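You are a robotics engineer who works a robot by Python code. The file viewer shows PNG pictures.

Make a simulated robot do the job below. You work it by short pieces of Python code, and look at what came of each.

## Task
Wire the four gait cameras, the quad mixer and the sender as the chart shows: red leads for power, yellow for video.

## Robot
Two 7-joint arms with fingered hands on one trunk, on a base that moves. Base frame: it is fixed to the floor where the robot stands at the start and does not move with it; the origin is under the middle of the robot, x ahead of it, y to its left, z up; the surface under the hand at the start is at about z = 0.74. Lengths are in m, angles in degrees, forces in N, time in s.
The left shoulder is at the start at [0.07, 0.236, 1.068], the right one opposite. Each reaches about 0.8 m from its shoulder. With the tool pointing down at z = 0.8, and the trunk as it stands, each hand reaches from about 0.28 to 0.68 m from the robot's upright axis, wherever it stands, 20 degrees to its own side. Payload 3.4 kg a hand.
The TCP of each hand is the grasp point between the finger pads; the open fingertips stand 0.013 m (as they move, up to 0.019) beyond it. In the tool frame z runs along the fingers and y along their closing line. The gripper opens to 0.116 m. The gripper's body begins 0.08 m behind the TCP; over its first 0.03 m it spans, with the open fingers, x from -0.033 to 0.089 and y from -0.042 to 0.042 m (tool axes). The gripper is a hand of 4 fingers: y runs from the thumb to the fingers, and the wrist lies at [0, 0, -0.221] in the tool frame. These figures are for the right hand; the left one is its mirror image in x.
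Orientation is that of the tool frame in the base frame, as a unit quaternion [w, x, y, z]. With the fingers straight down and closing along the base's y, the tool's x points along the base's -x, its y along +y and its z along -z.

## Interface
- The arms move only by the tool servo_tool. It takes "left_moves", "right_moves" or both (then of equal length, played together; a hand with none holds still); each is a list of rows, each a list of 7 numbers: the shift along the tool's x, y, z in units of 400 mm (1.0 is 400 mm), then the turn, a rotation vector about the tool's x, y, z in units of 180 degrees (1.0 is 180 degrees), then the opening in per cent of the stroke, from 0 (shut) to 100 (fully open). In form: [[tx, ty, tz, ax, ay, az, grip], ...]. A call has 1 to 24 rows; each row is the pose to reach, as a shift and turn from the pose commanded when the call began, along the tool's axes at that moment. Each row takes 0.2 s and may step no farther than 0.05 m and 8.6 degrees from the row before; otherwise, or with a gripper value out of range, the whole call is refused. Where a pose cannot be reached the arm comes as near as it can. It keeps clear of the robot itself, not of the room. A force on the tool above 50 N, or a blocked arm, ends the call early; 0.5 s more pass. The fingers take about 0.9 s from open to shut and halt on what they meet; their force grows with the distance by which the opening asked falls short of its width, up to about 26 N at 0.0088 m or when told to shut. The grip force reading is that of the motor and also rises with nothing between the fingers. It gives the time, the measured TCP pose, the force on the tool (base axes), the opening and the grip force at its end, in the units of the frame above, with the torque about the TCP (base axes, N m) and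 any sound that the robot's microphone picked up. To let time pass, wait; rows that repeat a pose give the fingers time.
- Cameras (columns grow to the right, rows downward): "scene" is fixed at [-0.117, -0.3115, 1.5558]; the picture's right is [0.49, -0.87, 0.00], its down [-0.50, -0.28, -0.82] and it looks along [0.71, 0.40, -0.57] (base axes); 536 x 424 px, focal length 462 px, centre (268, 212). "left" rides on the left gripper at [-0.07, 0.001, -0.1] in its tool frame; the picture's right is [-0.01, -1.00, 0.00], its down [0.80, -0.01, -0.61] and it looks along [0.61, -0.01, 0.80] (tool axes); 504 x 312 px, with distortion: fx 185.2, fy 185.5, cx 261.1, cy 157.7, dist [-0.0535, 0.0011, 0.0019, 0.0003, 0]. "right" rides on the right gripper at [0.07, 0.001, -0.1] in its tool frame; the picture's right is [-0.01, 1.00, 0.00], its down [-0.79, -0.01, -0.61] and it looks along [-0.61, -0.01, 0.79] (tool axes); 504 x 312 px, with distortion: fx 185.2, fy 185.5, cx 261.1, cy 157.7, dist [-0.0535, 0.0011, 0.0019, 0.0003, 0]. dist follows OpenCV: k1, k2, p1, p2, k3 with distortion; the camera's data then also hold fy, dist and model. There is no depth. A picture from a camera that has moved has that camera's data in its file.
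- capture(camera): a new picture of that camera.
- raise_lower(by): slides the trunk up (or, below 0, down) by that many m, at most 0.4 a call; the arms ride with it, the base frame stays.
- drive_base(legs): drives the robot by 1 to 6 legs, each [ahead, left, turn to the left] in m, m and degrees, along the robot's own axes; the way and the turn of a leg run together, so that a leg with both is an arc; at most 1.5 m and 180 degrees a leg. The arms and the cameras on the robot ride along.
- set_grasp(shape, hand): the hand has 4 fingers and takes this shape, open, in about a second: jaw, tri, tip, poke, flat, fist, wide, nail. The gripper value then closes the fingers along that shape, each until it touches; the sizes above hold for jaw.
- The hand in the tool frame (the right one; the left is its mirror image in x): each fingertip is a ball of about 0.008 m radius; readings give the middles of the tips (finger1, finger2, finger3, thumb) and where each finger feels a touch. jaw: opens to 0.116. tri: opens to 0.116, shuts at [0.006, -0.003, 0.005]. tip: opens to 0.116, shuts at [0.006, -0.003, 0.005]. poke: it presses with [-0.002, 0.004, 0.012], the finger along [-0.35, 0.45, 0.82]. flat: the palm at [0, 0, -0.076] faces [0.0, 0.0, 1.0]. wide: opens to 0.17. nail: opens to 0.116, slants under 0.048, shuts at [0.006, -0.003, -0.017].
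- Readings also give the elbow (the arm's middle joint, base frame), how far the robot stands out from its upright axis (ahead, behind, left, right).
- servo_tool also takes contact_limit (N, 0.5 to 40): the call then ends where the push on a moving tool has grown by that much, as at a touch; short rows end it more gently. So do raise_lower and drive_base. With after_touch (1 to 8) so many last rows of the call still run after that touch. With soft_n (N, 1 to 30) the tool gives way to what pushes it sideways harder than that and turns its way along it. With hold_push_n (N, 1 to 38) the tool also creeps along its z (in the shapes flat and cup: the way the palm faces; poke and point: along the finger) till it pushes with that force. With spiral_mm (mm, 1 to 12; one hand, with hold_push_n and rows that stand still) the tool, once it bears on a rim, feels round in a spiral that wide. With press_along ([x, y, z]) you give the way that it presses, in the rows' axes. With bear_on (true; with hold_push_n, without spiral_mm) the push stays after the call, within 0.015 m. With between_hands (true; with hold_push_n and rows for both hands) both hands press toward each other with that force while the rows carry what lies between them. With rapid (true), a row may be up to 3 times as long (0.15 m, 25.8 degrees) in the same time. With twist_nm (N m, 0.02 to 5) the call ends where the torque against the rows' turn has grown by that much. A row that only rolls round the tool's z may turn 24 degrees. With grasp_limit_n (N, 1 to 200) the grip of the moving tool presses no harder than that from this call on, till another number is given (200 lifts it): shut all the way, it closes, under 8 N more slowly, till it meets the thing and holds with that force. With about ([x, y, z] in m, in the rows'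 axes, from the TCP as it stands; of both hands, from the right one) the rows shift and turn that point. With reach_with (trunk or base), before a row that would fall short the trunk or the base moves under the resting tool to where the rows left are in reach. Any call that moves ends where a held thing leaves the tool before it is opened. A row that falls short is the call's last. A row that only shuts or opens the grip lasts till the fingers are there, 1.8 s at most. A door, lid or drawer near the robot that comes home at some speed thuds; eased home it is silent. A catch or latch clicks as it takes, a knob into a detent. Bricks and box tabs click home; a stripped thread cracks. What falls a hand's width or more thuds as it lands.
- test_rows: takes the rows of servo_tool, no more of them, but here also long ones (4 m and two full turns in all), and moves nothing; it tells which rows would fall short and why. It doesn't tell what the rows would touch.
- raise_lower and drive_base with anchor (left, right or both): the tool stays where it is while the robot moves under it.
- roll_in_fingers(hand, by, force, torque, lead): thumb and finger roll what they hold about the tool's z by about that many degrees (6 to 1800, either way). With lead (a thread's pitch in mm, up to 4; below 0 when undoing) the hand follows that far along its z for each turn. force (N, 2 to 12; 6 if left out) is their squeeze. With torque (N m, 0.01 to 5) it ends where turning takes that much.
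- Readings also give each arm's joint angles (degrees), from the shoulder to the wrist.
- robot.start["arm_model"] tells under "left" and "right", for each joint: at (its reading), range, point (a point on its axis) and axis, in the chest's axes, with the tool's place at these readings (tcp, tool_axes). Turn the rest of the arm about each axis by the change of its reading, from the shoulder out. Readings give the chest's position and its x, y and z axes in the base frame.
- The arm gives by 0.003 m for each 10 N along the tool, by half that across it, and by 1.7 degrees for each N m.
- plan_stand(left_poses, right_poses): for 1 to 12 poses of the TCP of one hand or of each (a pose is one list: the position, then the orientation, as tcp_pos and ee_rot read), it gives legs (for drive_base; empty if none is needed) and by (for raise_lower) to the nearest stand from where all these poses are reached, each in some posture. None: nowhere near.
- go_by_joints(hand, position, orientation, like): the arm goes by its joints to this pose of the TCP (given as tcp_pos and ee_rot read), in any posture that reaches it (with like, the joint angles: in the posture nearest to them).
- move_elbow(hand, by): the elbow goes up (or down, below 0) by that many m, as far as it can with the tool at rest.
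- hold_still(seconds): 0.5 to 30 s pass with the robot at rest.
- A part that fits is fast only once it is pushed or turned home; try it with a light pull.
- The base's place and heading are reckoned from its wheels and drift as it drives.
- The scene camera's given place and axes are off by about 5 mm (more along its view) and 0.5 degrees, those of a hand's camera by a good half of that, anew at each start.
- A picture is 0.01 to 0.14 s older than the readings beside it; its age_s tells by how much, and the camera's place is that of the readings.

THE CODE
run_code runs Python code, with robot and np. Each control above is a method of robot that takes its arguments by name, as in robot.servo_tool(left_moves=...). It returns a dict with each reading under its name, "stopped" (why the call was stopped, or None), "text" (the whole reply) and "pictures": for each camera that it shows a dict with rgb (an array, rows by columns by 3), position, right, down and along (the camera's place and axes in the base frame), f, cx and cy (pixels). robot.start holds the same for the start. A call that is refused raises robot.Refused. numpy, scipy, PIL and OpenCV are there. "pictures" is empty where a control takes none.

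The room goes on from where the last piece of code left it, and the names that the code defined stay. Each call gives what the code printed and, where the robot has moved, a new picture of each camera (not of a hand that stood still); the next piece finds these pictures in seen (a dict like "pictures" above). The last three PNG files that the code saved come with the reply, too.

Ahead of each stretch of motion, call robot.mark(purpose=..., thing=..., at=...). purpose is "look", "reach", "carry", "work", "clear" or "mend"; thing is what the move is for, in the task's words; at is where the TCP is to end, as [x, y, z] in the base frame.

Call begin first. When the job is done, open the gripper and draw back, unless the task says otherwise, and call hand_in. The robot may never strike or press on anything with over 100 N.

Request:
begin()

```text
The code runs in /workdir/runs/start0.
time: 0.0
left_tcp_pos: [0.4048, 0.264, 1.0554]
left_ee_rot: [-0.001, 0.0, 1.0, 0.0]
left_contact_force: [-0.1, 0.1, -0.2]
left_moment: [-0.02, 0.01, 0.0]
left_opening: 0.1159
left_grasp_force: 0.1
left_shape: jaw
left_fingertips: [[-0.0185, 0.0662, 0.0057], [0.0183, 0.067, 0.005], [0.0186, -0.0659, 0.0046], [-0.0199, -0.0653, 0.0052]]
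left_joint angles: [114.4, 60.4, -80.5, 106.3, 111.9, -115.2, 141.9]
left_elbow: [0.2144, 0.4605, 1.1405]
right_tcp_pos: [0.4649, -0.145, 1.0563]
right_ee_rot: [-0.001, 0.0, 1.0, 0.0]
right_contact_force: [-0.5, -0.4, 0.2]
right_moment: [-0.02, -0.02, -0.01]
right_opening: 0.1158
right_grasp_force: 0.1
right_shape: jaw
right_fingertips: [[0.0187, 0.0655, 0.0048], [-0.0194, 0.0656, 0.0047], [-0.0189, -0.0658, 0.0052], [0.0191, -0.0662, 0.0049]]
right_joint angles: [105.9, 34.0, -73.4, 88.6, -76.2, 115.2, 149.6]
right_elbow: [0.3017, -0.3655, 1.1457]
trunk travel left (down, up): [-0.575, 0.365]
robot x, y, heading: [-0.0, 0.0017, -0.1]
stands out: [0.514, 0.263, 0.529, 0.438]
chest position: [0.0033, 0.0014, 1.0678]
chest axes: [[1.0, 0.0, -0.0027], [0.0, 1.0, -0.0005], [0.0027, 0.0005, 1.0]]
at 0 s; pictures: scene, right, left
```

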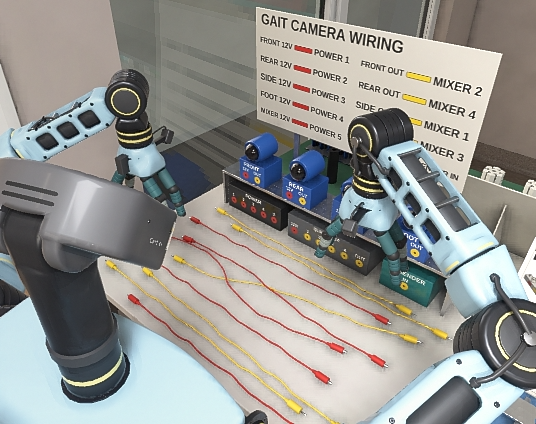

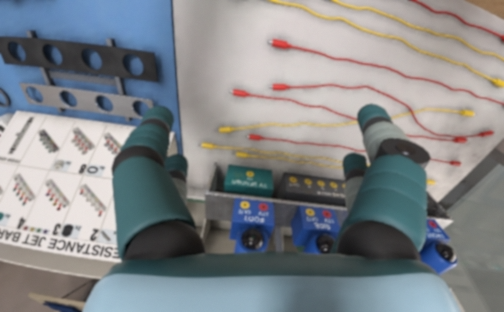

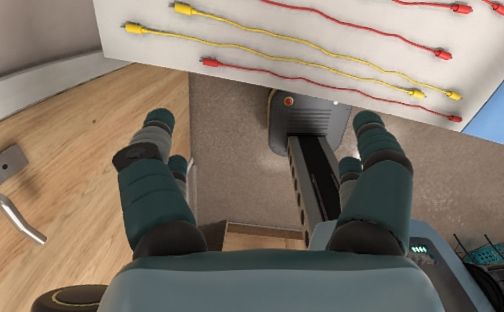

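```python
import numpy as np, cv2, os
from PIL import Image
st=robot.start
print(st.keys())
for k,v in st['pictures'].items():
    print(k,{a:(b if a!='rgb' else b.shape) for a,b in v.items()})
print(st['arm_model'])
def up(img,s,name,box=None):
    if box: img=img[box[1]:box[3],box[0]:box[2]]
    Image.fromarray(img).resize((int(img.shape[1]*s),int(img.shape[0]*s)),Image.LANCZOS).save(name)
up(st['pictures']['scene']['rgb'],3,'s.png')
up(st['pictures']['right']['rgb'],3,'r.png')
up(st['pictures']['left']['rgb'],3,'l.png')
print(os.getcwd(), os.listdir('.'))
```

```text
dict_keys(['stopped', 'text', 'time', 'left_tcp_pos', 'left_ee_rot', 'left_contact_force', 'left_moment', 'left_opening', 'left_grasp_force', 'left_shape', 'left_fingertips', 'left_joint angles', 'left_elbow', 'right_tcp_pos', 'right_ee_rot', 'right_contact_force', 'right_moment', 'right_opening', 'right_grasp_force', 'right_shape', 'right_fingertips', 'right_joint angles', 'right_elbow', 'trunk travel left (down, up)', 'robot x, y, heading', 'stands out', 'chest position', 'chest axes', 'pictures', 'arm_model'])
scene {'position': array([-0.117 , -0.3115,  1.5558]), 'right': array([ 0.4915, -0.8709,  0.    ]), 'down': array([-0.4996, -0.282 , -0.8191]), 'along': array([ 0.7133,  0.4026, -0.5737]), 'f': 462.4, 'cx': 268.0, 'cy': 212.0, 'age_s': 0.084, 'rgb': (424, 536, 3)}
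right {'position': array([ 0.395 , -0.1436,  1.1547]), 'right': array([ 9.7e-03,  1.0e+00, -7.0e-04]), 'down': array([ 0.7951, -0.0074,  0.6063]), 'along': array([ 0.6063, -0.0064, -0.7952]), 'f': 185.2, 'cx': 261.1, 'cy': 157.7, 'fy': 185.5, 'dist': array([-0.0535,  0.0011,  0.0019,  0.0003,  0.    ]), 'model': 'radial', 'age_s': 0.053, 'rgb': (312, 504, 3)}
left {'position': array([0.4743, 0.2635, 1.1547]), 'right': array([ 9.6e-03, -1.0e+00,  6.0e-04]), 'down': array([-0.7944, -0.0073,  0.6073]), 'along': array([-0.6073, -0.0063, -0.7944]), 'f': 185.2, 'cx': 261.1, 'cy': 157.7, 'fy': 185.5, 'dist': array([-0.0535,  0.0011,  0.0019,  0.0003,  0.    ]), 'model': 'radial', 'age_s': 0.026, 'rgb': (312, 504, 3)}
{'left': {'at': [114.43, 60.36, -80.52, 106.27, 111.86, -115.23, 141.93], 'range': [[-66.0, 170.0], [-23.0, 147.0], [-147.0, 147.0], [2.0, 144.0], [-164.0, 164.0], [-115.0, 115.0], [-172.0, 172.0]], 'point': [[0.0671, 0.1687, 0.0004], [0.0671, 0.2356, 0.0004], [0.104, 0.3069, 0.0173], [0.2105, 0.4593, 0.0713], [0.2826, 0.4101, 0.1226], [0.3975, 0.2632, 0.211], [0.3977, 0.2632, 0.156]], 'axis': [[0.0, -1.0, -0.0005], [-0.4161, -0.0004, 0.9093], [-0.4497, -0.8691, -0.2062], [0.5407, -0.0811, -0.8373], [-0.5565, 0.7119, -0.4283], [-0.7868, -0.6172, -0.0036], [-0.0042, -0.0004, 1.0]], 'slides': [False, False, False, False, False, False, False], 'tcp': [0.3984, 0.2633, -0.0104], 'tool_axes': [[-1.0, -0.0007, -0.0042], [-0.0007, 1.0, 0.0004], [0.0042, 0.0004, -1.0]]}, 'right': {'at': [105.92, 34.02, -73.43, 88.61, -76.21, 115.21, 149.65], 'range': [[-66.0, 170.0], [-23.0, 147.0], [-147.0, 147.0], [2.0, 144.0], [-164.0, 164.0], [-115.0, 115.0], [-172.0, 172.0]], 'point': [[0.0671, -0.1697, 0.0002], [0.0671, -0.2366, 0.0002], [0.1324, -0.2825, 0.019], [0.2974, -0.3669, 0.075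], [0.3642, -0.3077, 0.1229], [0.4582, -0.1466, 0.2113], [0.4584, -0.1466, 0.1563]], 'axis': [[0.0, -1.0, -0.0005], [0.2769, 0.0005, -0.9609], [0.7965, -0.5595, 0.2293], [-0.4187, -0.2368, 0.8767], [0.4554, 0.7805, 0.4283], [-0.8628, 0.5055, -0.0036], [0.0045, 0.0004, -1.0]], 'slides': [False, False, False, False, False, False, False], 'tcp': [0.4592, -0.1465, -0.0102], 'tool_axes': [[-1.0, 0.0002, -0.0045], [0.0002, 1.0, 0.0004], [0.0045, 0.0004, -1.0]]}}
/workdir/runs/start0 ['now.json', '.link', 'r.png', '.new', '.mark', 's.png', '.shown', 'l.png', 'printed.txt', 'pics']
at 0 s; pictures: s.png, r.png, l.png
```

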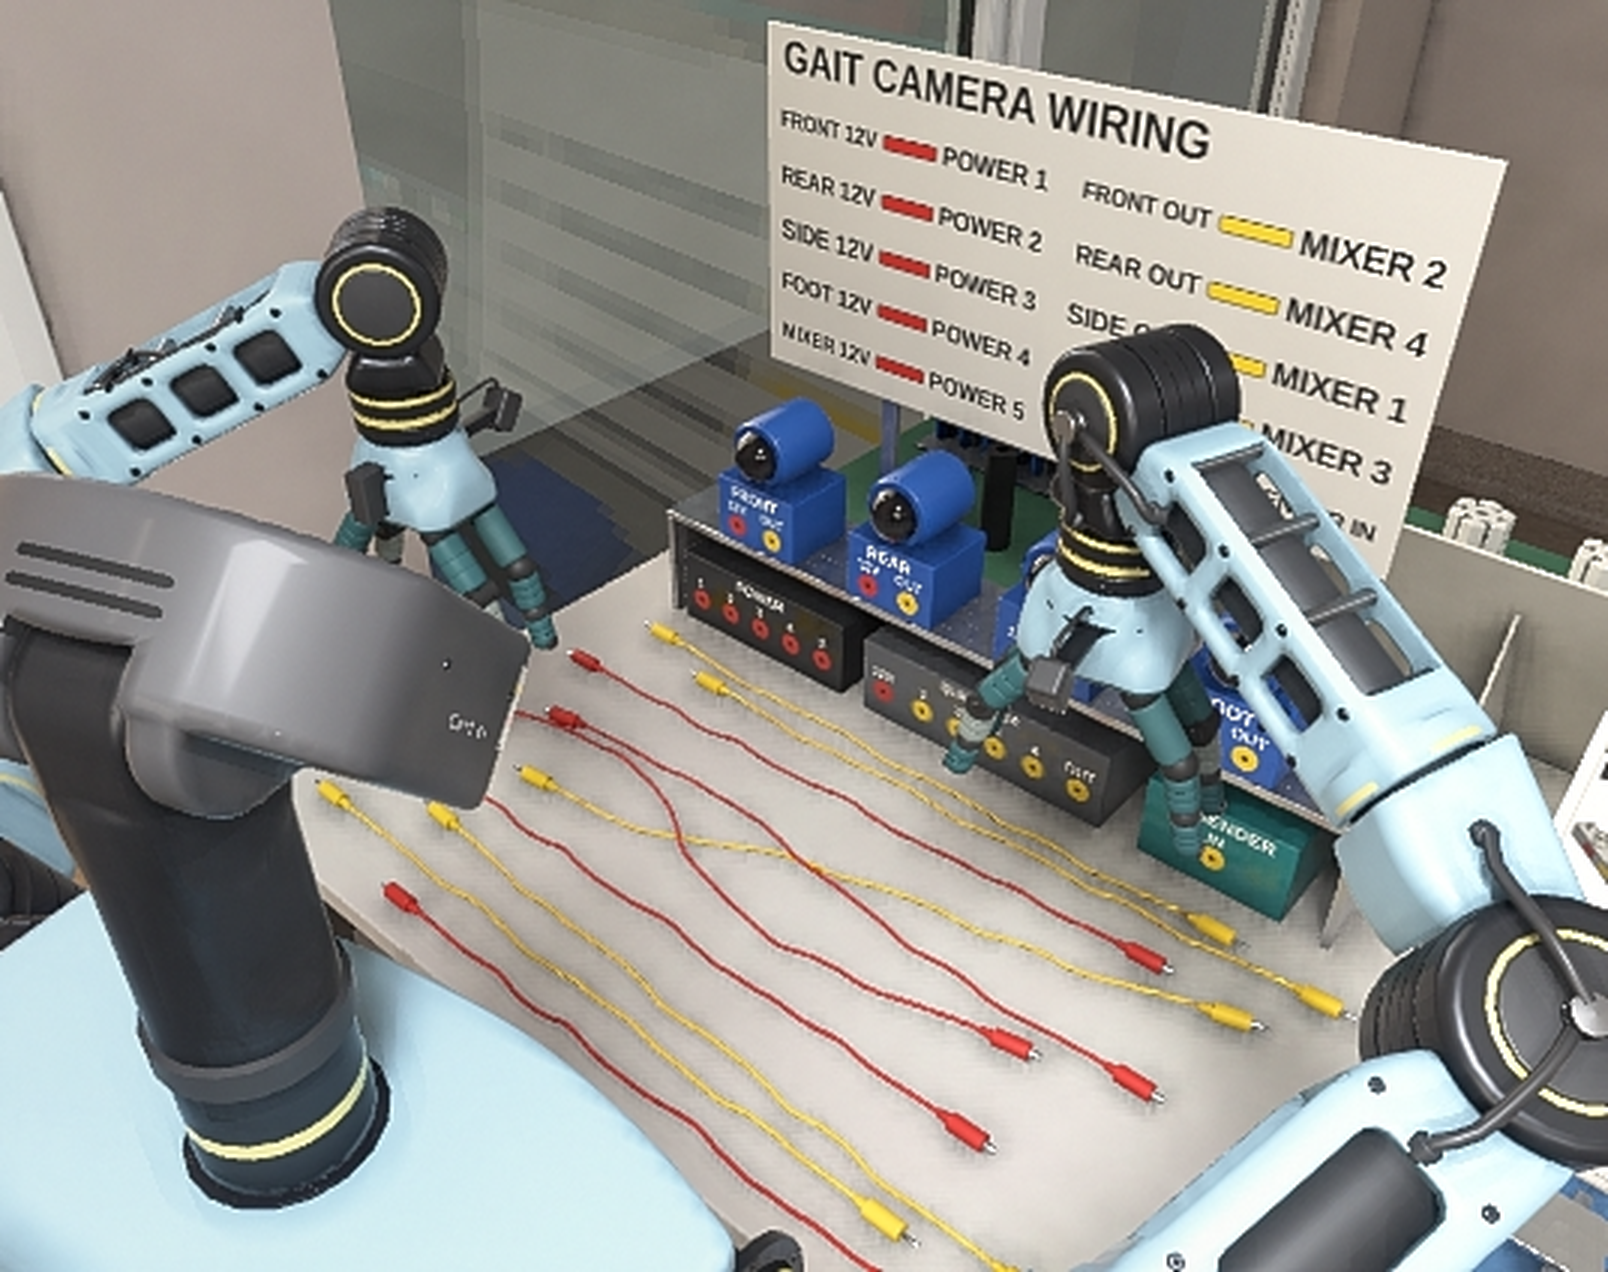

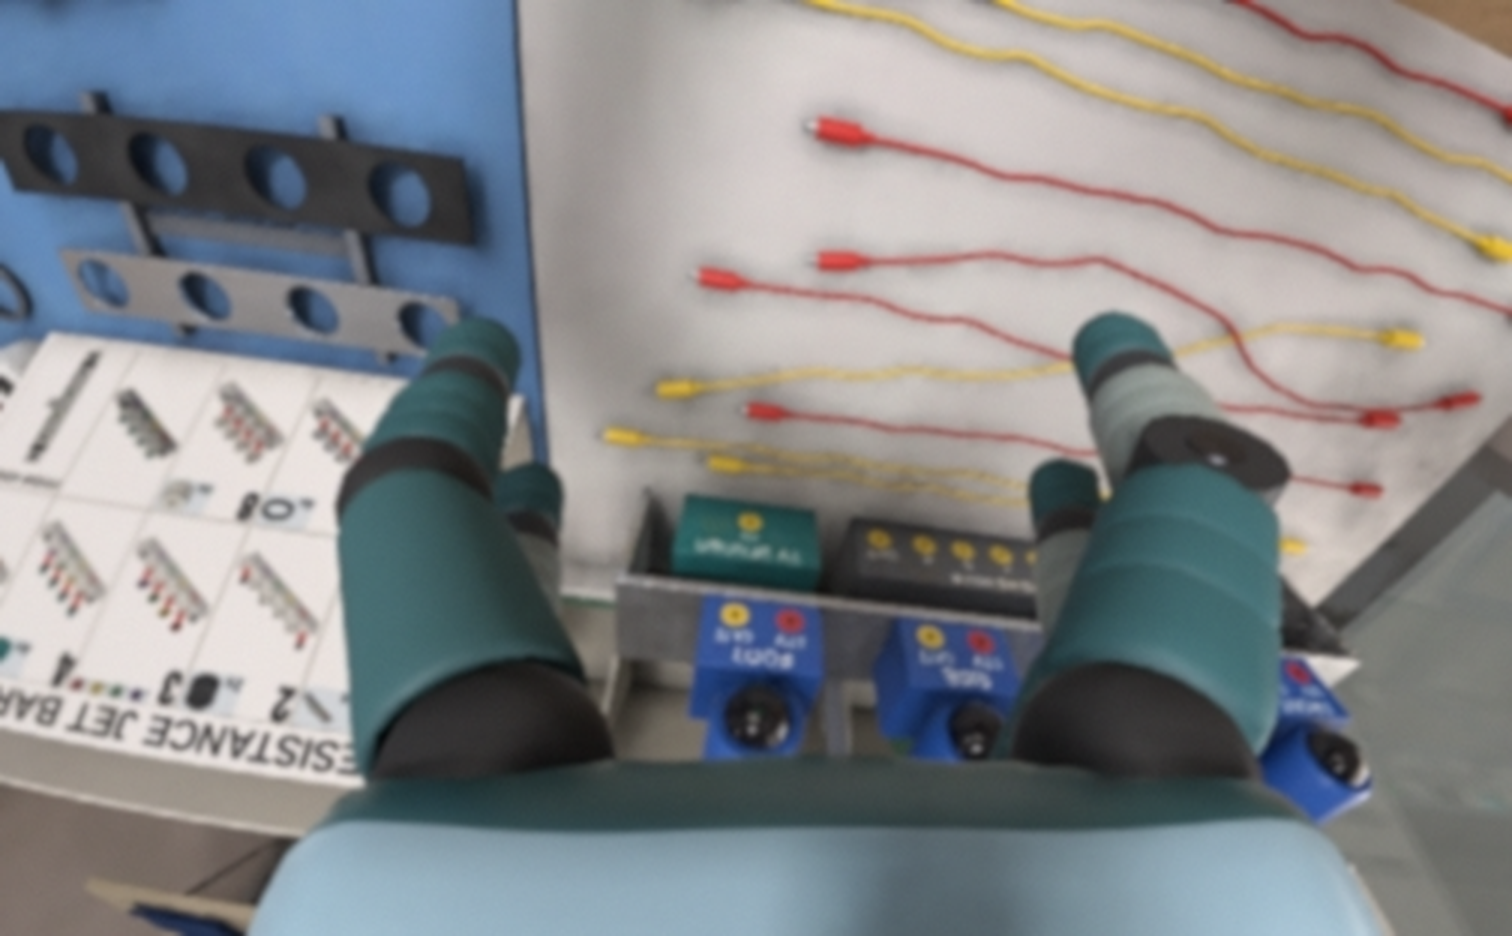

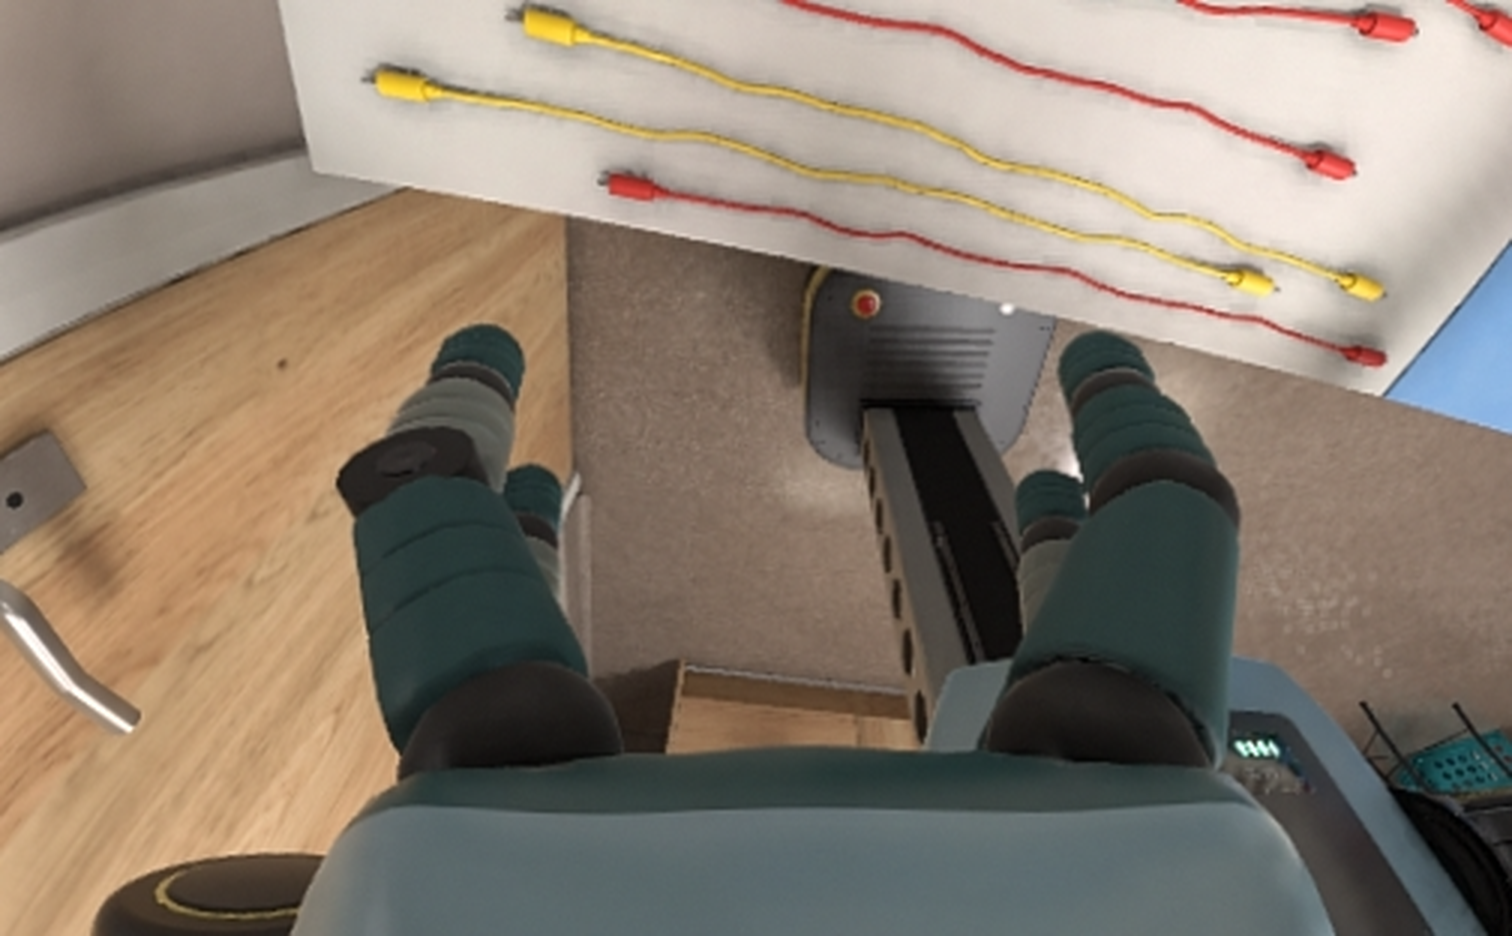

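```python
from scipy.spatial.transform import Rotation as Rot
def camK(c):
    return np.array([[c['f'],0,c['cx']],[0,c.get('fy',c['f']),c['cy']],[0,0,1.]]), np.array(c.get('dist',np.zeros(5)),float)
def camR(c):
    M=np.array([c['right'],c['down'],c['along']],float).T
    U,S,Vt=np.linalg.svd(M); return U@Vt
def ray(c,uv):
    K,d=camK(c)
    p=cv2.undistortPointsIter(np.array(uv,float).reshape(-1,1,2),K,d,None,None,(3,50,1e-9)).reshape(-1,2)
    v=np.c_[p,np.ones(len(p))]@camR(c).T
    v/=np.linalg.norm(v,axis=1)[:,None]
    return v if np.ndim(uv)>1 else v[0]
def proj(c,P):
    K,d=camK(c); Pn=np.atleast_2d(np.array(P,float))
    q=(Pn-c['position'])@camR(c)
    uv=cv2.projectPoints(q.reshape(-1,1,3),np.zeros(3),np.zeros(3),K,d)[0].reshape(-1,2)
    return uv if np.ndim(P)>1 else uv[0]
def onz(c,uv,z):
    v=ray(c,uv); o=np.array(c['position'])
    if v.ndim==1: return o+v*(z-o[2])/v[2]
    return o+v*((z-o[2])/v[:,2])[:,None]
def tri(obs):
    A=np.zeros((3,3));b=np.zeros(3)
    for c,uv in obs:
        v=ray(c,uv);M=np.eye(3)-np.outer(v,v);A+=M;b+=M@c['position']
    P=np.linalg.solve(A,b)
    return P,[np.round(proj(c,P)-uv,1) for c,uv in obs]
np.set_printoptions(precision=4,suppress=True,linewidth=160)
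S0,R0,L0=[st['pictures'][k] for k in('scene','right','left')]
f3=lambda x,y:((x+.5)/3-.5,(y+.5)/3-.5)
for n,a,b in [('senderIN',(1212,858),(750,522)),('mixOUT',(1077,790),(879,540)),('mix4',(1032,766),(923,545)),('mix3',(993,746),(962,550)),('footOUT',(1244,758),(735,614)),('front12',(738,524),(1299,671)),
  ('plugR',(967,1130),(840,131)),('plugR2',(1012,1042),(840,261)),('plugR3',(1135,1082),(719,279)),('plugY',(1231,1017),(677,388)),('plugR4',(1145,957),(765,411)),('plugY',(1322,1000),(623,436)),('plugY',(1214,928),(725,463)),('Yl',(537,778),(1404,339)),('Rl',(566,716),(1381,418)),('Rl',(586,660),(1366,489))]:
    print(n,*tri([(S0,f3(*a)),(R0,f3(*b))]))
for n,a,b in [('R',(400,897),(632,186)),('Y',(334,794),(402,85)),('Y',(443,816),(549,25)),('Y',(883,1218),(1250,281)),('R',(967,1130),(1331,163)),('R',(1012,1042),(1388,25))]:
    print(n,*tri([(S0,f3(*a)),(L0,f3(*b))]))
up(S0['rgb'],7,'s.png',(210,120,450,320))
up(R0['rgb'],6,'r.png',(190,120,460,280))
```

```text
senderIN [ 0.7961 -0.1876  0.7214] [array([-2.1,  1.7]), array([-1.1,  1.9])]
mixOUT [ 0.7967 -0.0592  0.7466] [array([-3.6,  0.3]), array([-2.7,  1.3])]
mix4 [ 0.6984 -0.0481  0.8475] [array([-3.2, -1.4]), array([-3.6, -0.2])]
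mix3 [ 0.6495 -0.0361  0.8989] [array([-1.5, -1.7]), array([-2.4, -1.3])]
footOUT [ 0.8202 -0.1949  0.8195] [array([-0.4,  1.1]), array([-0.1,  1.1])]
front12 [0.795  0.2765 0.9135] [array([-1.2,  2.6]), array([0.2, 3.2])]
plugR [ 0.4325 -0.1171  0.7524] [array([-4. , -1.1]), array([-4.2,  1.1])]
plugR2 [ 0.5147 -0.1143  0.7515] [array([-4.3, -0.9]), array([-4.2,  1.2])]
plugR3 [ 0.5332 -0.2018  0.7372] [array([-4. ,  0.5]), array([-3.2,  2. ])]
plugY [ 0.634  -0.2461  0.7238] [array([-3.1,  1.4]), array([-2. ,  2.1])]
plugR4 [ 0.6548 -0.1705  0.7294] [array([-3.6,  0.9]), array([-2.6,  1.9])]
plugY [ 0.6867 -0.3033  0.7203] [array([-2.5,  1.8]), array([-1.4,  2.1])]
plugY [ 0.7201 -0.2099  0.7193] [array([-2.7,  1.6]), array([-1.6,  2. ])]
Yl [0.5539 0.3294 0.7794] [array([-0., -0.]), array([-0., -0.])]
Rl [0.624  0.3511 0.786 ] [array([0.1, 1.1]), array([0.8, 1. ])]
Rl [0.7006 0.3869 0.786 ] [array([-0. ,  1.2]), array([0.7, 1.2])]
R [0.4083 0.3605 0.7515] [array([-1.7, -0.2]), array([ 1.5, -1.3])]
Y [0.4693 0.4918 0.7577] [array([-1.6, -0.6]), array([ 2. , -1.3])]
Y [0.4976 0.3965 0.7511] [array([-2.1, -0.2]), array([ 2.1, -2.1])]
Y [ 0.3518 -0.1     0.7409] [array([-1.9,  1.1]), array([ 1.9, -1.1])]
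R [ 0.4376 -0.1207  0.7409] [array([-1.7,  1.2]), array([ 2.2, -1.4])]
R [ 0.5209 -0.1191  0.7403] [array([-1.5,  1.3]), array([ 2.5, -1.8])]
at 0 s; pictures: s.png, r.png
```

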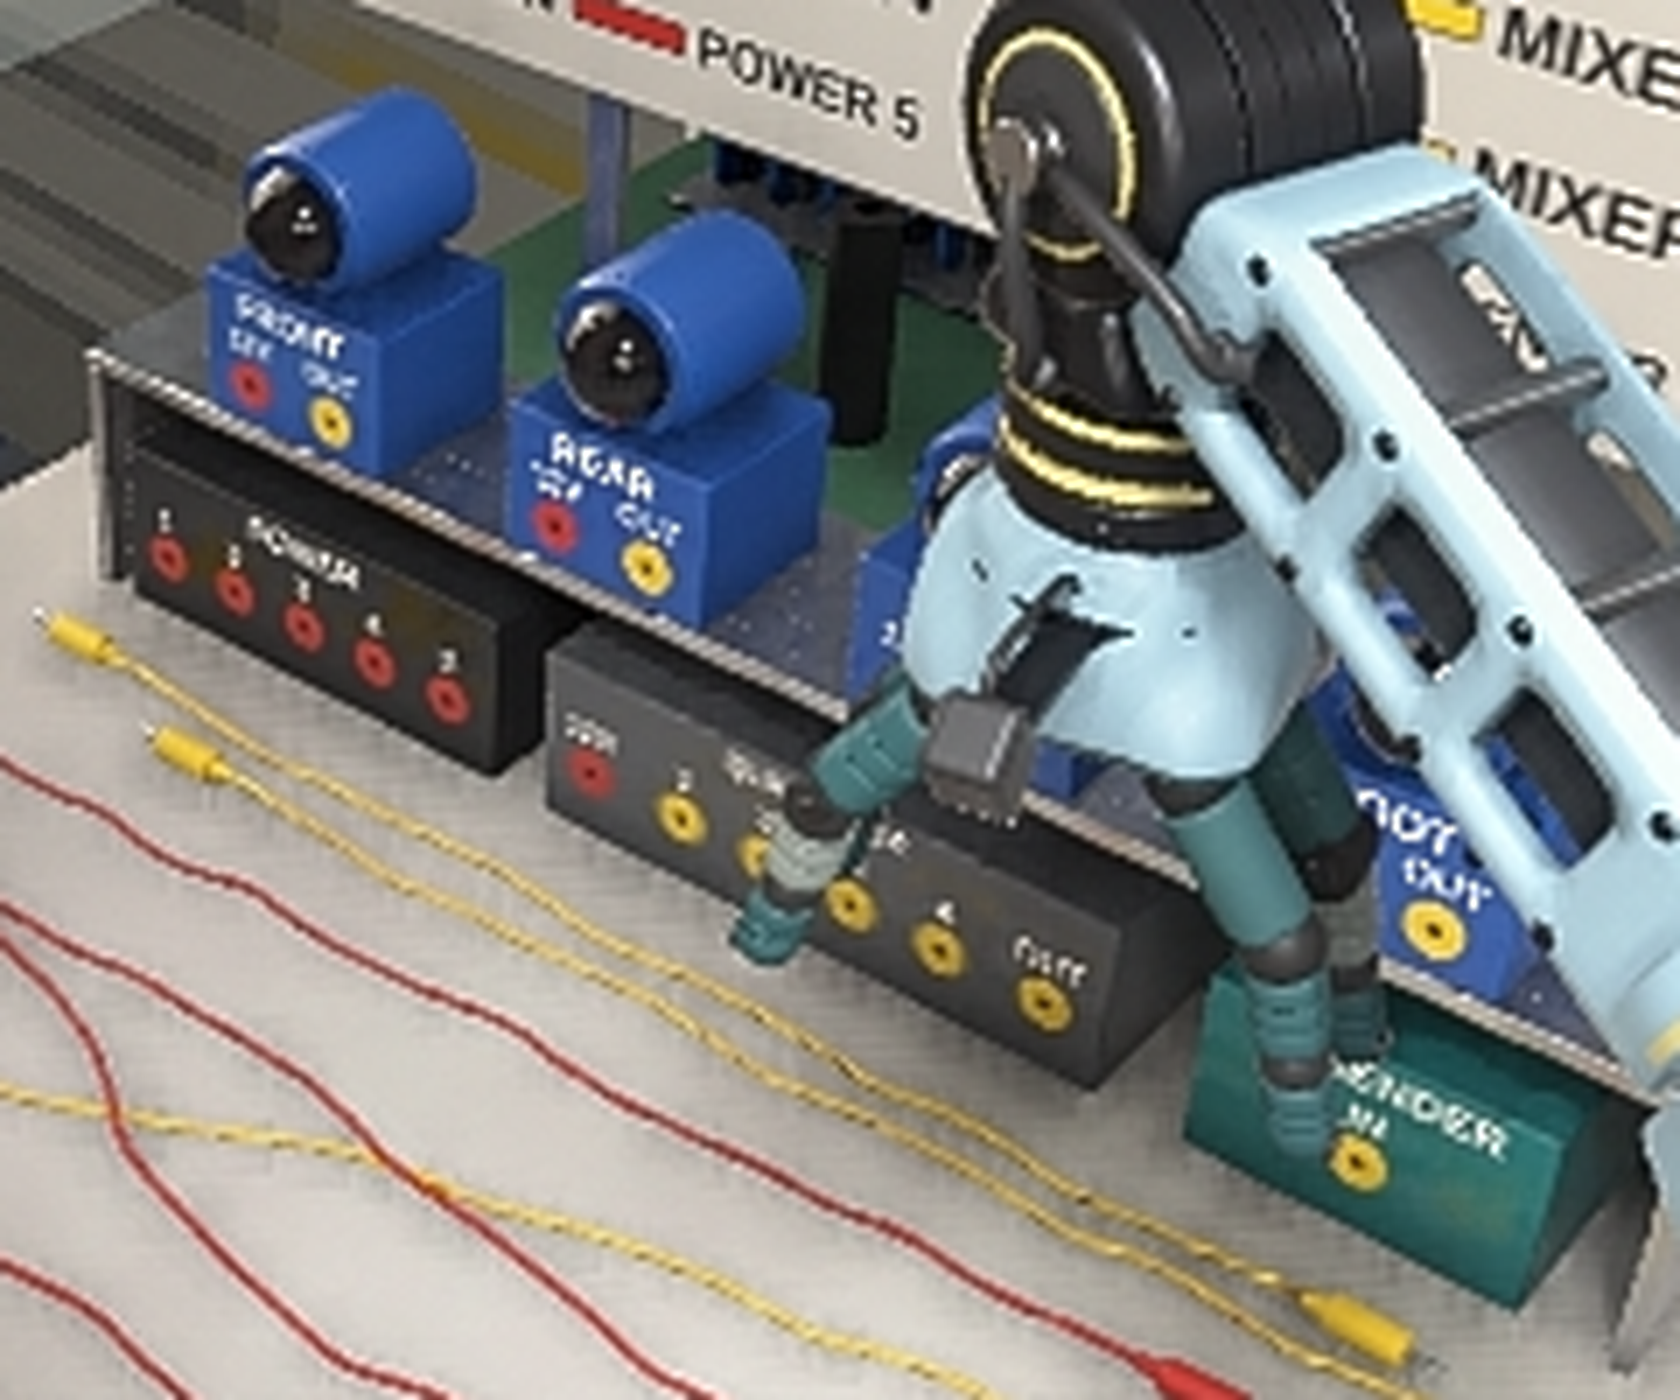

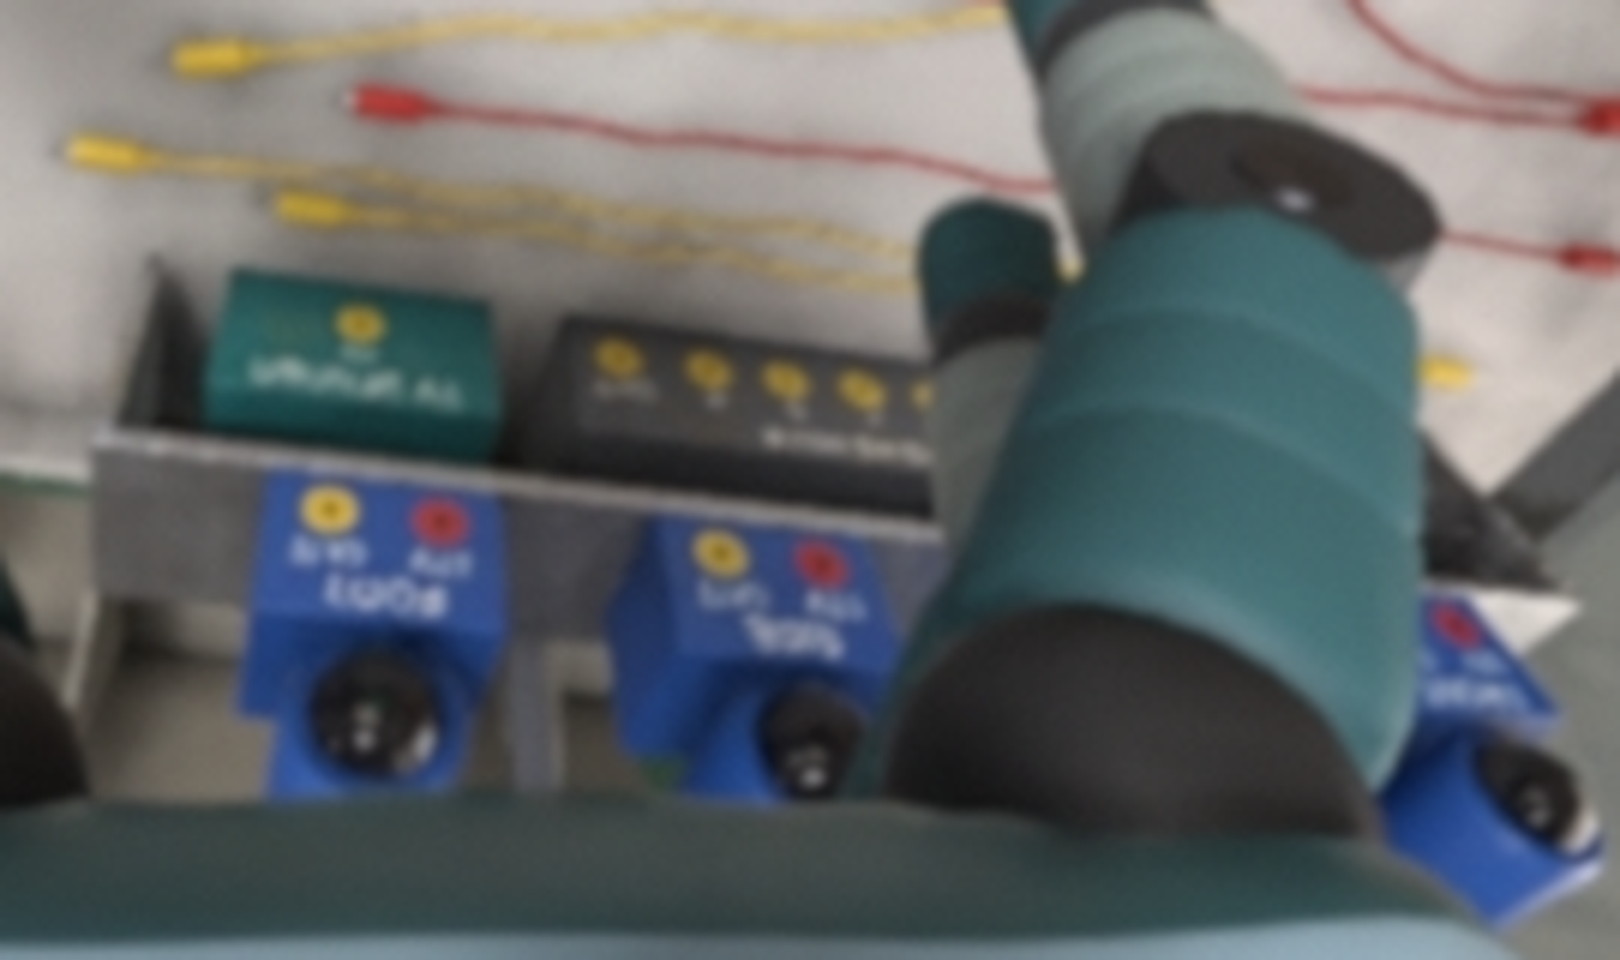

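```python
fs=lambda x,y:((x+.5)/7-.5+210,(y+.5)/7-.5+120)
fr=lambda x,y:((x+.5)/6-.5+190,(y+.5)/6-.5+120)
for n,p in [('powL',(135,590)),('powR',(492,778)),('mixL',(548,808)),('mixR',(1095,1093)),('senL',(1183,1137)),('senR',(1518,1312)),('legL',(108,580)),('legR',(1618,1370))]:
    print(n,onz(S0,fs(*p),.74))
for n,p in [('senR',(235,268)),('senL',(490,300)),('mixR',(565,315)),('legR',(158,258))]:
    print('r',n,onz(R0,fr(*p),.74))
def onplane(c,uv,P0,n):
    v=ray(c,uv);o=c['position'];return o+v*((np.array(P0)-o)@n)/(v@n)
A=onz(S0,fs(135,590),.74);B=onz(S0,fs(1518,1312),.74)
t=(A-B)/np.linalg.norm(A-B);n=np.array([t[1],-t[0],0]);print(t,n,np.degrees(np.arctan2(n[1],n[0])))
for k,p in [('P1',(168,560)),('P2',(233,592)),('P3',(303,628)),('P4',(374,663)),('P5',(447,698)),('M12',(590,775)),('M1',(681,820)),('M3',(850,905)),('M4',(940,951)),('MO',(1044,1005)),('SI',(1358,1163)),('F12',(250,385)),('FO',(331,422)),('R12',(553,527)),('RO',(648,568)),('FtO',(1434,931)),('powtopR',(497,625)),('mixtopR',(1118,925)),('shelfL',(95,355)),('shelfR',(1650,1095)),('lens',(295,230))]:
    P=onplane(S0,fs(*p),A,n);print(k,P,round((P-B)@t,4))
for n_,b in [('plugR',(840,131)),('plugR2',(840,261)),('plugR3',(719,279)),('plugY',(677,388)),('plugR4',(765,411)),('plugY',(623,436)),('plugY',(725,463)),('Yl',(1404,339)),('Rl',(1381,418)),('Rl',(1366,489)),('Rl',(1460,402))]:
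    print(n_,onz(R0,f3(*b),.747))
for n_,b in [('R',(632,186)),('Y',(402,85)),('Y',(549,25)),('Y',(1250,281)),('R',(1331,163)),('R',(1388,25)),('Y',(1362,286)),('R',(1365,355)),('corner',(313,170)),('corner',(1385,396))]:
    print(n_,onz(L0,f3(*b),.747))
for n_,a in [('plugR',(967,1130)),('plugR2',(1012,1042)),('plugR3',(1135,1082)),('plugY',(1231,1017)),('plugR4',(1145,957)),('plugY',(1322,1000)),('plugY',(1214,928)),('Yl',(537,778)),('Rl',(566,716)),('Rl',(586,660)),('R',(400,897)),('Y',(334,794)),('Y',(443,816)),('Y',(883,1218)),('Y',(663,632)),('Y',(710,683))]:
    print('s',n_,onz(S0,f3(*a),.747))
up(L0['rgb'],10,'l.png',(110,0,250,80))
```

```text
powL [0.8756 0.3905 0.74  ]
powR [0.8317 0.1843 0.74  ]
mixL [0.8251 0.1547 0.74  ]
mixR [ 0.7726 -0.0986  0.74  ]
senL [ 0.7661 -0.1342  0.74  ]
senR [ 0.7396 -0.2606  0.74  ]
legL [0.8764 0.4056 0.74  ]
legR [ 0.7297 -0.2961  0.74  ]
r senR [ 0.7341 -0.241   0.74  ]
r senL [ 0.7556 -0.1173  0.74  ]
r mixR [ 0.7659 -0.0796  0.74  ]
r legR [ 0.7276 -0.2774  0.74  ]
[0.2045 0.9789 0.    ] [ 0.9789 -0.2045  0.    ] -11.801376611040125
P1 [0.8711 0.3685 0.766 ] 0.6428
P2 [0.8629 0.3296 0.7666] 0.6029
P3 [0.8544 0.2889 0.7665] 0.5614
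P4 [0.8461 0.249  0.7672] 0.5206
P5 [0.8378 0.2093 0.7683] 0.48
M12 [0.8222 0.135  0.7663] 0.4041
M1 [0.8129 0.09   0.767 ] 0.3582
M3 [0.7963 0.011  0.7676] 0.2775
M4 [ 0.788  -0.0289  0.7676] 0.2367
MO [ 0.7787 -0.0734  0.7672] 0.1913
SI [ 0.7529 -0.1971  0.7681] 0.0649
F12 [0.86   0.3154 0.8764] 0.5885
FO [0.8507 0.271  0.8766] 0.5431
R12 [0.8269 0.1573 0.8754] 0.4269
RO [0.8174 0.1119 0.8766] 0.3805
FtO [ 0.7514 -0.2041  0.8764] 0.0578
powtopR [0.8324 0.1838 0.817 ] 0.454
mixtopR [ 0.7738 -0.0967  0.8184] 0.1675
shelfL [0.879  0.4068 0.8553] 0.6818
shelfR [ 0.7353 -0.2811  0.8525] -0.021
lens [0.8543 0.2884 0.9578] 0.5608
plugR [ 0.4311 -0.1087  0.747 ]
plugR2 [ 0.5136 -0.105   0.747 ]
plugR3 [ 0.5257 -0.193   0.747 ]
plugY [ 0.6154 -0.2349  0.747 ]
plugR4 [ 0.6383 -0.1626  0.747 ]
plugY [ 0.6623 -0.2887  0.747 ]
plugY [ 0.6927 -0.2007  0.747 ]
Yl [0.5677 0.3703 0.747 ]
Rl [0.6449 0.3987 0.747 ]
Rl [0.7284 0.4376 0.747 ]
Rl [0.6266 0.4716 0.747 ]
R [0.4052 0.3649 0.747 ]
Y [0.4673 0.5025 0.747 ]
Y [0.4949 0.4023 0.747 ]
Y [ 0.3509 -0.0912  0.747 ]
R [ 0.4352 -0.1114  0.747 ]
R [ 0.5167 -0.1091  0.747 ]
Y [ 0.3522 -0.1875  0.747 ]
R [ 0.2947 -0.2276  0.747 ]
corner [0.421  0.5838 0.747 ]
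corner [ 0.2566 -0.2737  0.747 ]
s plugR [ 0.4378 -0.1238  0.747 ]
s plugR2 [ 0.5206 -0.1221  0.747 ]
s plugR3 [ 0.5308 -0.21    0.747 ]
s plugY [ 0.6202 -0.2528  0.747 ]
s plugR4 [ 0.645  -0.1799  0.747 ]
s plugY [ 0.669  -0.3072  0.747 ]
s plugY [ 0.7004 -0.2175  0.747 ]
s Yl [0.5818 0.356  0.747 ]
s Rl [0.6655 0.3881 0.747 ]
s Rl [0.7471 0.4259 0.747 ]
s R [0.4126 0.3603 0.747 ]
s Y [0.4776 0.4973 0.747 ]
s Y [0.5027 0.395  0.747 ]
s Y [ 0.3521 -0.1037  0.747 ]
s Y [0.8251 0.3868 0.747 ]
s Y [0.7756 0.2981 0.747 ]
at 0 s; pictures: l.png
```

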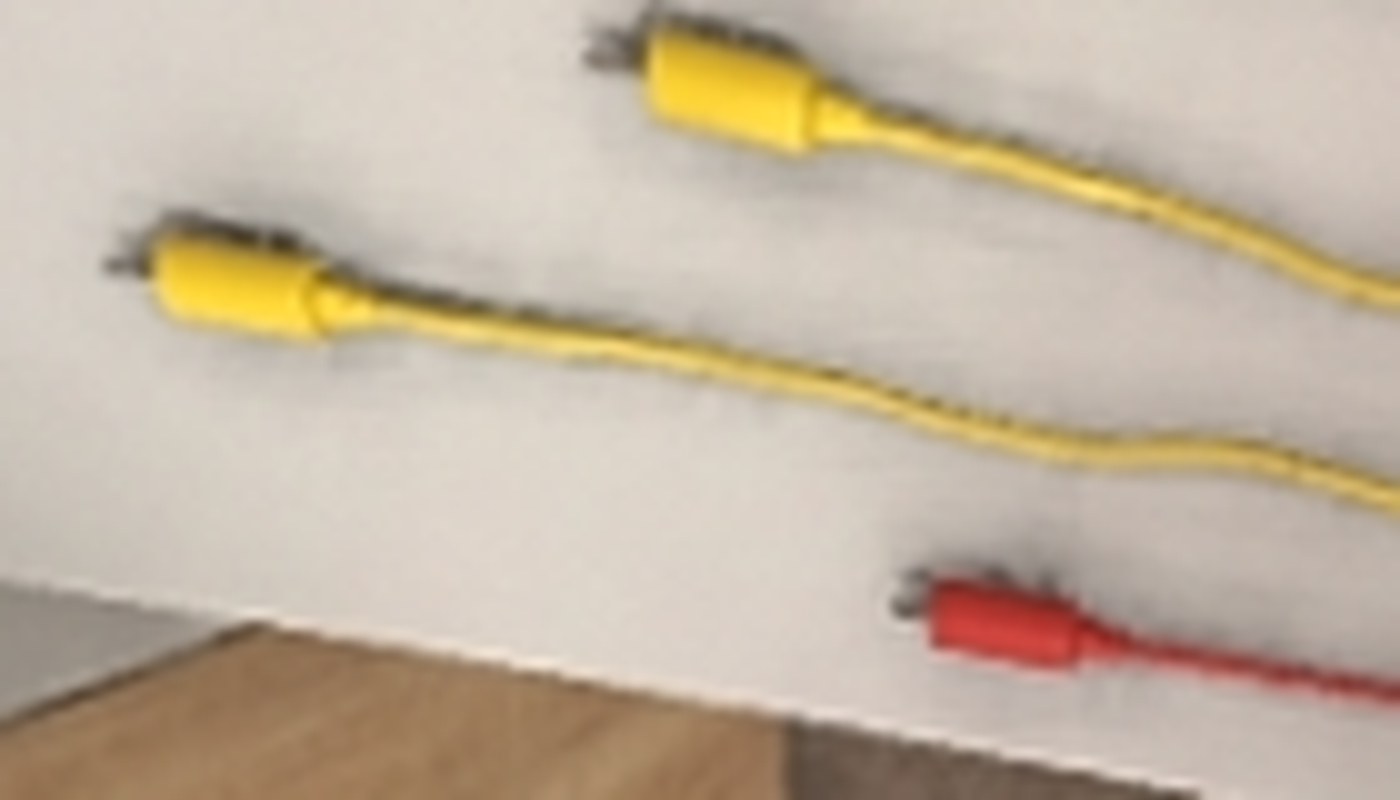

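```python
for n_,b in [('doorbase1',(567,218)),('doorbase2',(575,470)),('doorbase3',(590,670)),('base fl',(815,272)),('base bl',(815,445)),('base br',(1020,440)),('base r',(1052,325)),('col1',(865,408)),('col2',(975,408)),('box',(682,660)),('box',(905,695))]:
    print(n_,onz(L0,f3(*b),0.0),onz(L0,f3(*b),0.25))
for n_,b in [('tblL1',(313,170)),('tblL2',(280,0)),('tblR',(1385,396)),('tblR2',(1510,238))]:
    print(n_,onz(L0,f3(*b),0.74))
for n_,b in [('tblR',(515,0)),('tblR2',(548,440)),('tblback',(580,597)),('tblL',(1320,610)),('tblL2',(1500,450))]:
    print('r',n_,onz(R0,f3(*b),0.74))
# plug size
fl=lambda x,y:((x+.5)/10-.5+110,(y+.5)/10-.5)
for pts in [[(108,265),(155,272),(318,300),(380,308),(240,240),(232,330)],[(588,48),(648,65),(812,108),(870,122),(738,45),(720,135)],[(893,603),(932,612),(1080,635),(1125,645),(1010,590),(1002,660)]]:
    P=onz(L0,[fl(*p) for p in pts],.749);print(np.linalg.norm(np.diff(P,axis=0),axis=1))
up(L0['rgb'],4,'l.png',(0,0,260,312))
up(S0['rgb'],4,'s.png',(0,0,280,300))
```

```text
doorbase1 [0.2215 0.6879 0.    ] [0.2763 0.596  0.25  ]
doorbase2 [-0.3994  0.8031  0.    ] [-0.2103  0.6862  0.25  ]
doorbase3 [-1.3091  0.9526  0.    ] [-0.923   0.8034  0.25  ]
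base fl [0.1161 0.1961 0.    ] [0.1936 0.2107 0.25  ]
base bl [-0.3156  0.178   0.    ] [-0.1446  0.1965  0.25  ]
base br [-0.2942 -0.3392  0.    ] [-0.1278 -0.2087  0.25  ]
base r [ 0.0107 -0.3313  0.    ] [ 0.1111 -0.2025  0.25  ]
col1 [-0.2069  0.0623  0.    ] [-0.0594  0.1059  0.25  ]
col2 [-0.2032 -0.2042  0.    ] [-0.0565 -0.1029  0.25  ]
box [-1.2388  0.6089  0.    ] [-0.8679  0.5342  0.25  ]
box [-1.4598 -0.2151  0.    ] [-1.0411 -0.1115  0.25  ]
tblL1 [0.42   0.5893 0.74  ]
tblL2 [0.517  0.5694 0.74  ]
tblR [ 0.2529 -0.283   0.74  ]
tblR2 [ 0.3973 -0.3052  0.74  ]
r tblR [ 0.3575 -0.3026  0.74  ]
r tblR2 [ 0.6702 -0.3607  0.74  ]
r tblback [ 0.8849 -0.3819  0.74  ]
r tblL [0.9263 0.5126 0.74  ]
r tblL2 [0.6846 0.5742 0.74  ]
[0.0089 0.0308 0.0117 0.0263 0.0159]
[0.0105 0.0289 0.0103 0.0245 0.0144]
[0.0078 0.0296 0.0091 0.0242 0.0135]
at 0 s; pictures: l.png, s.png
```

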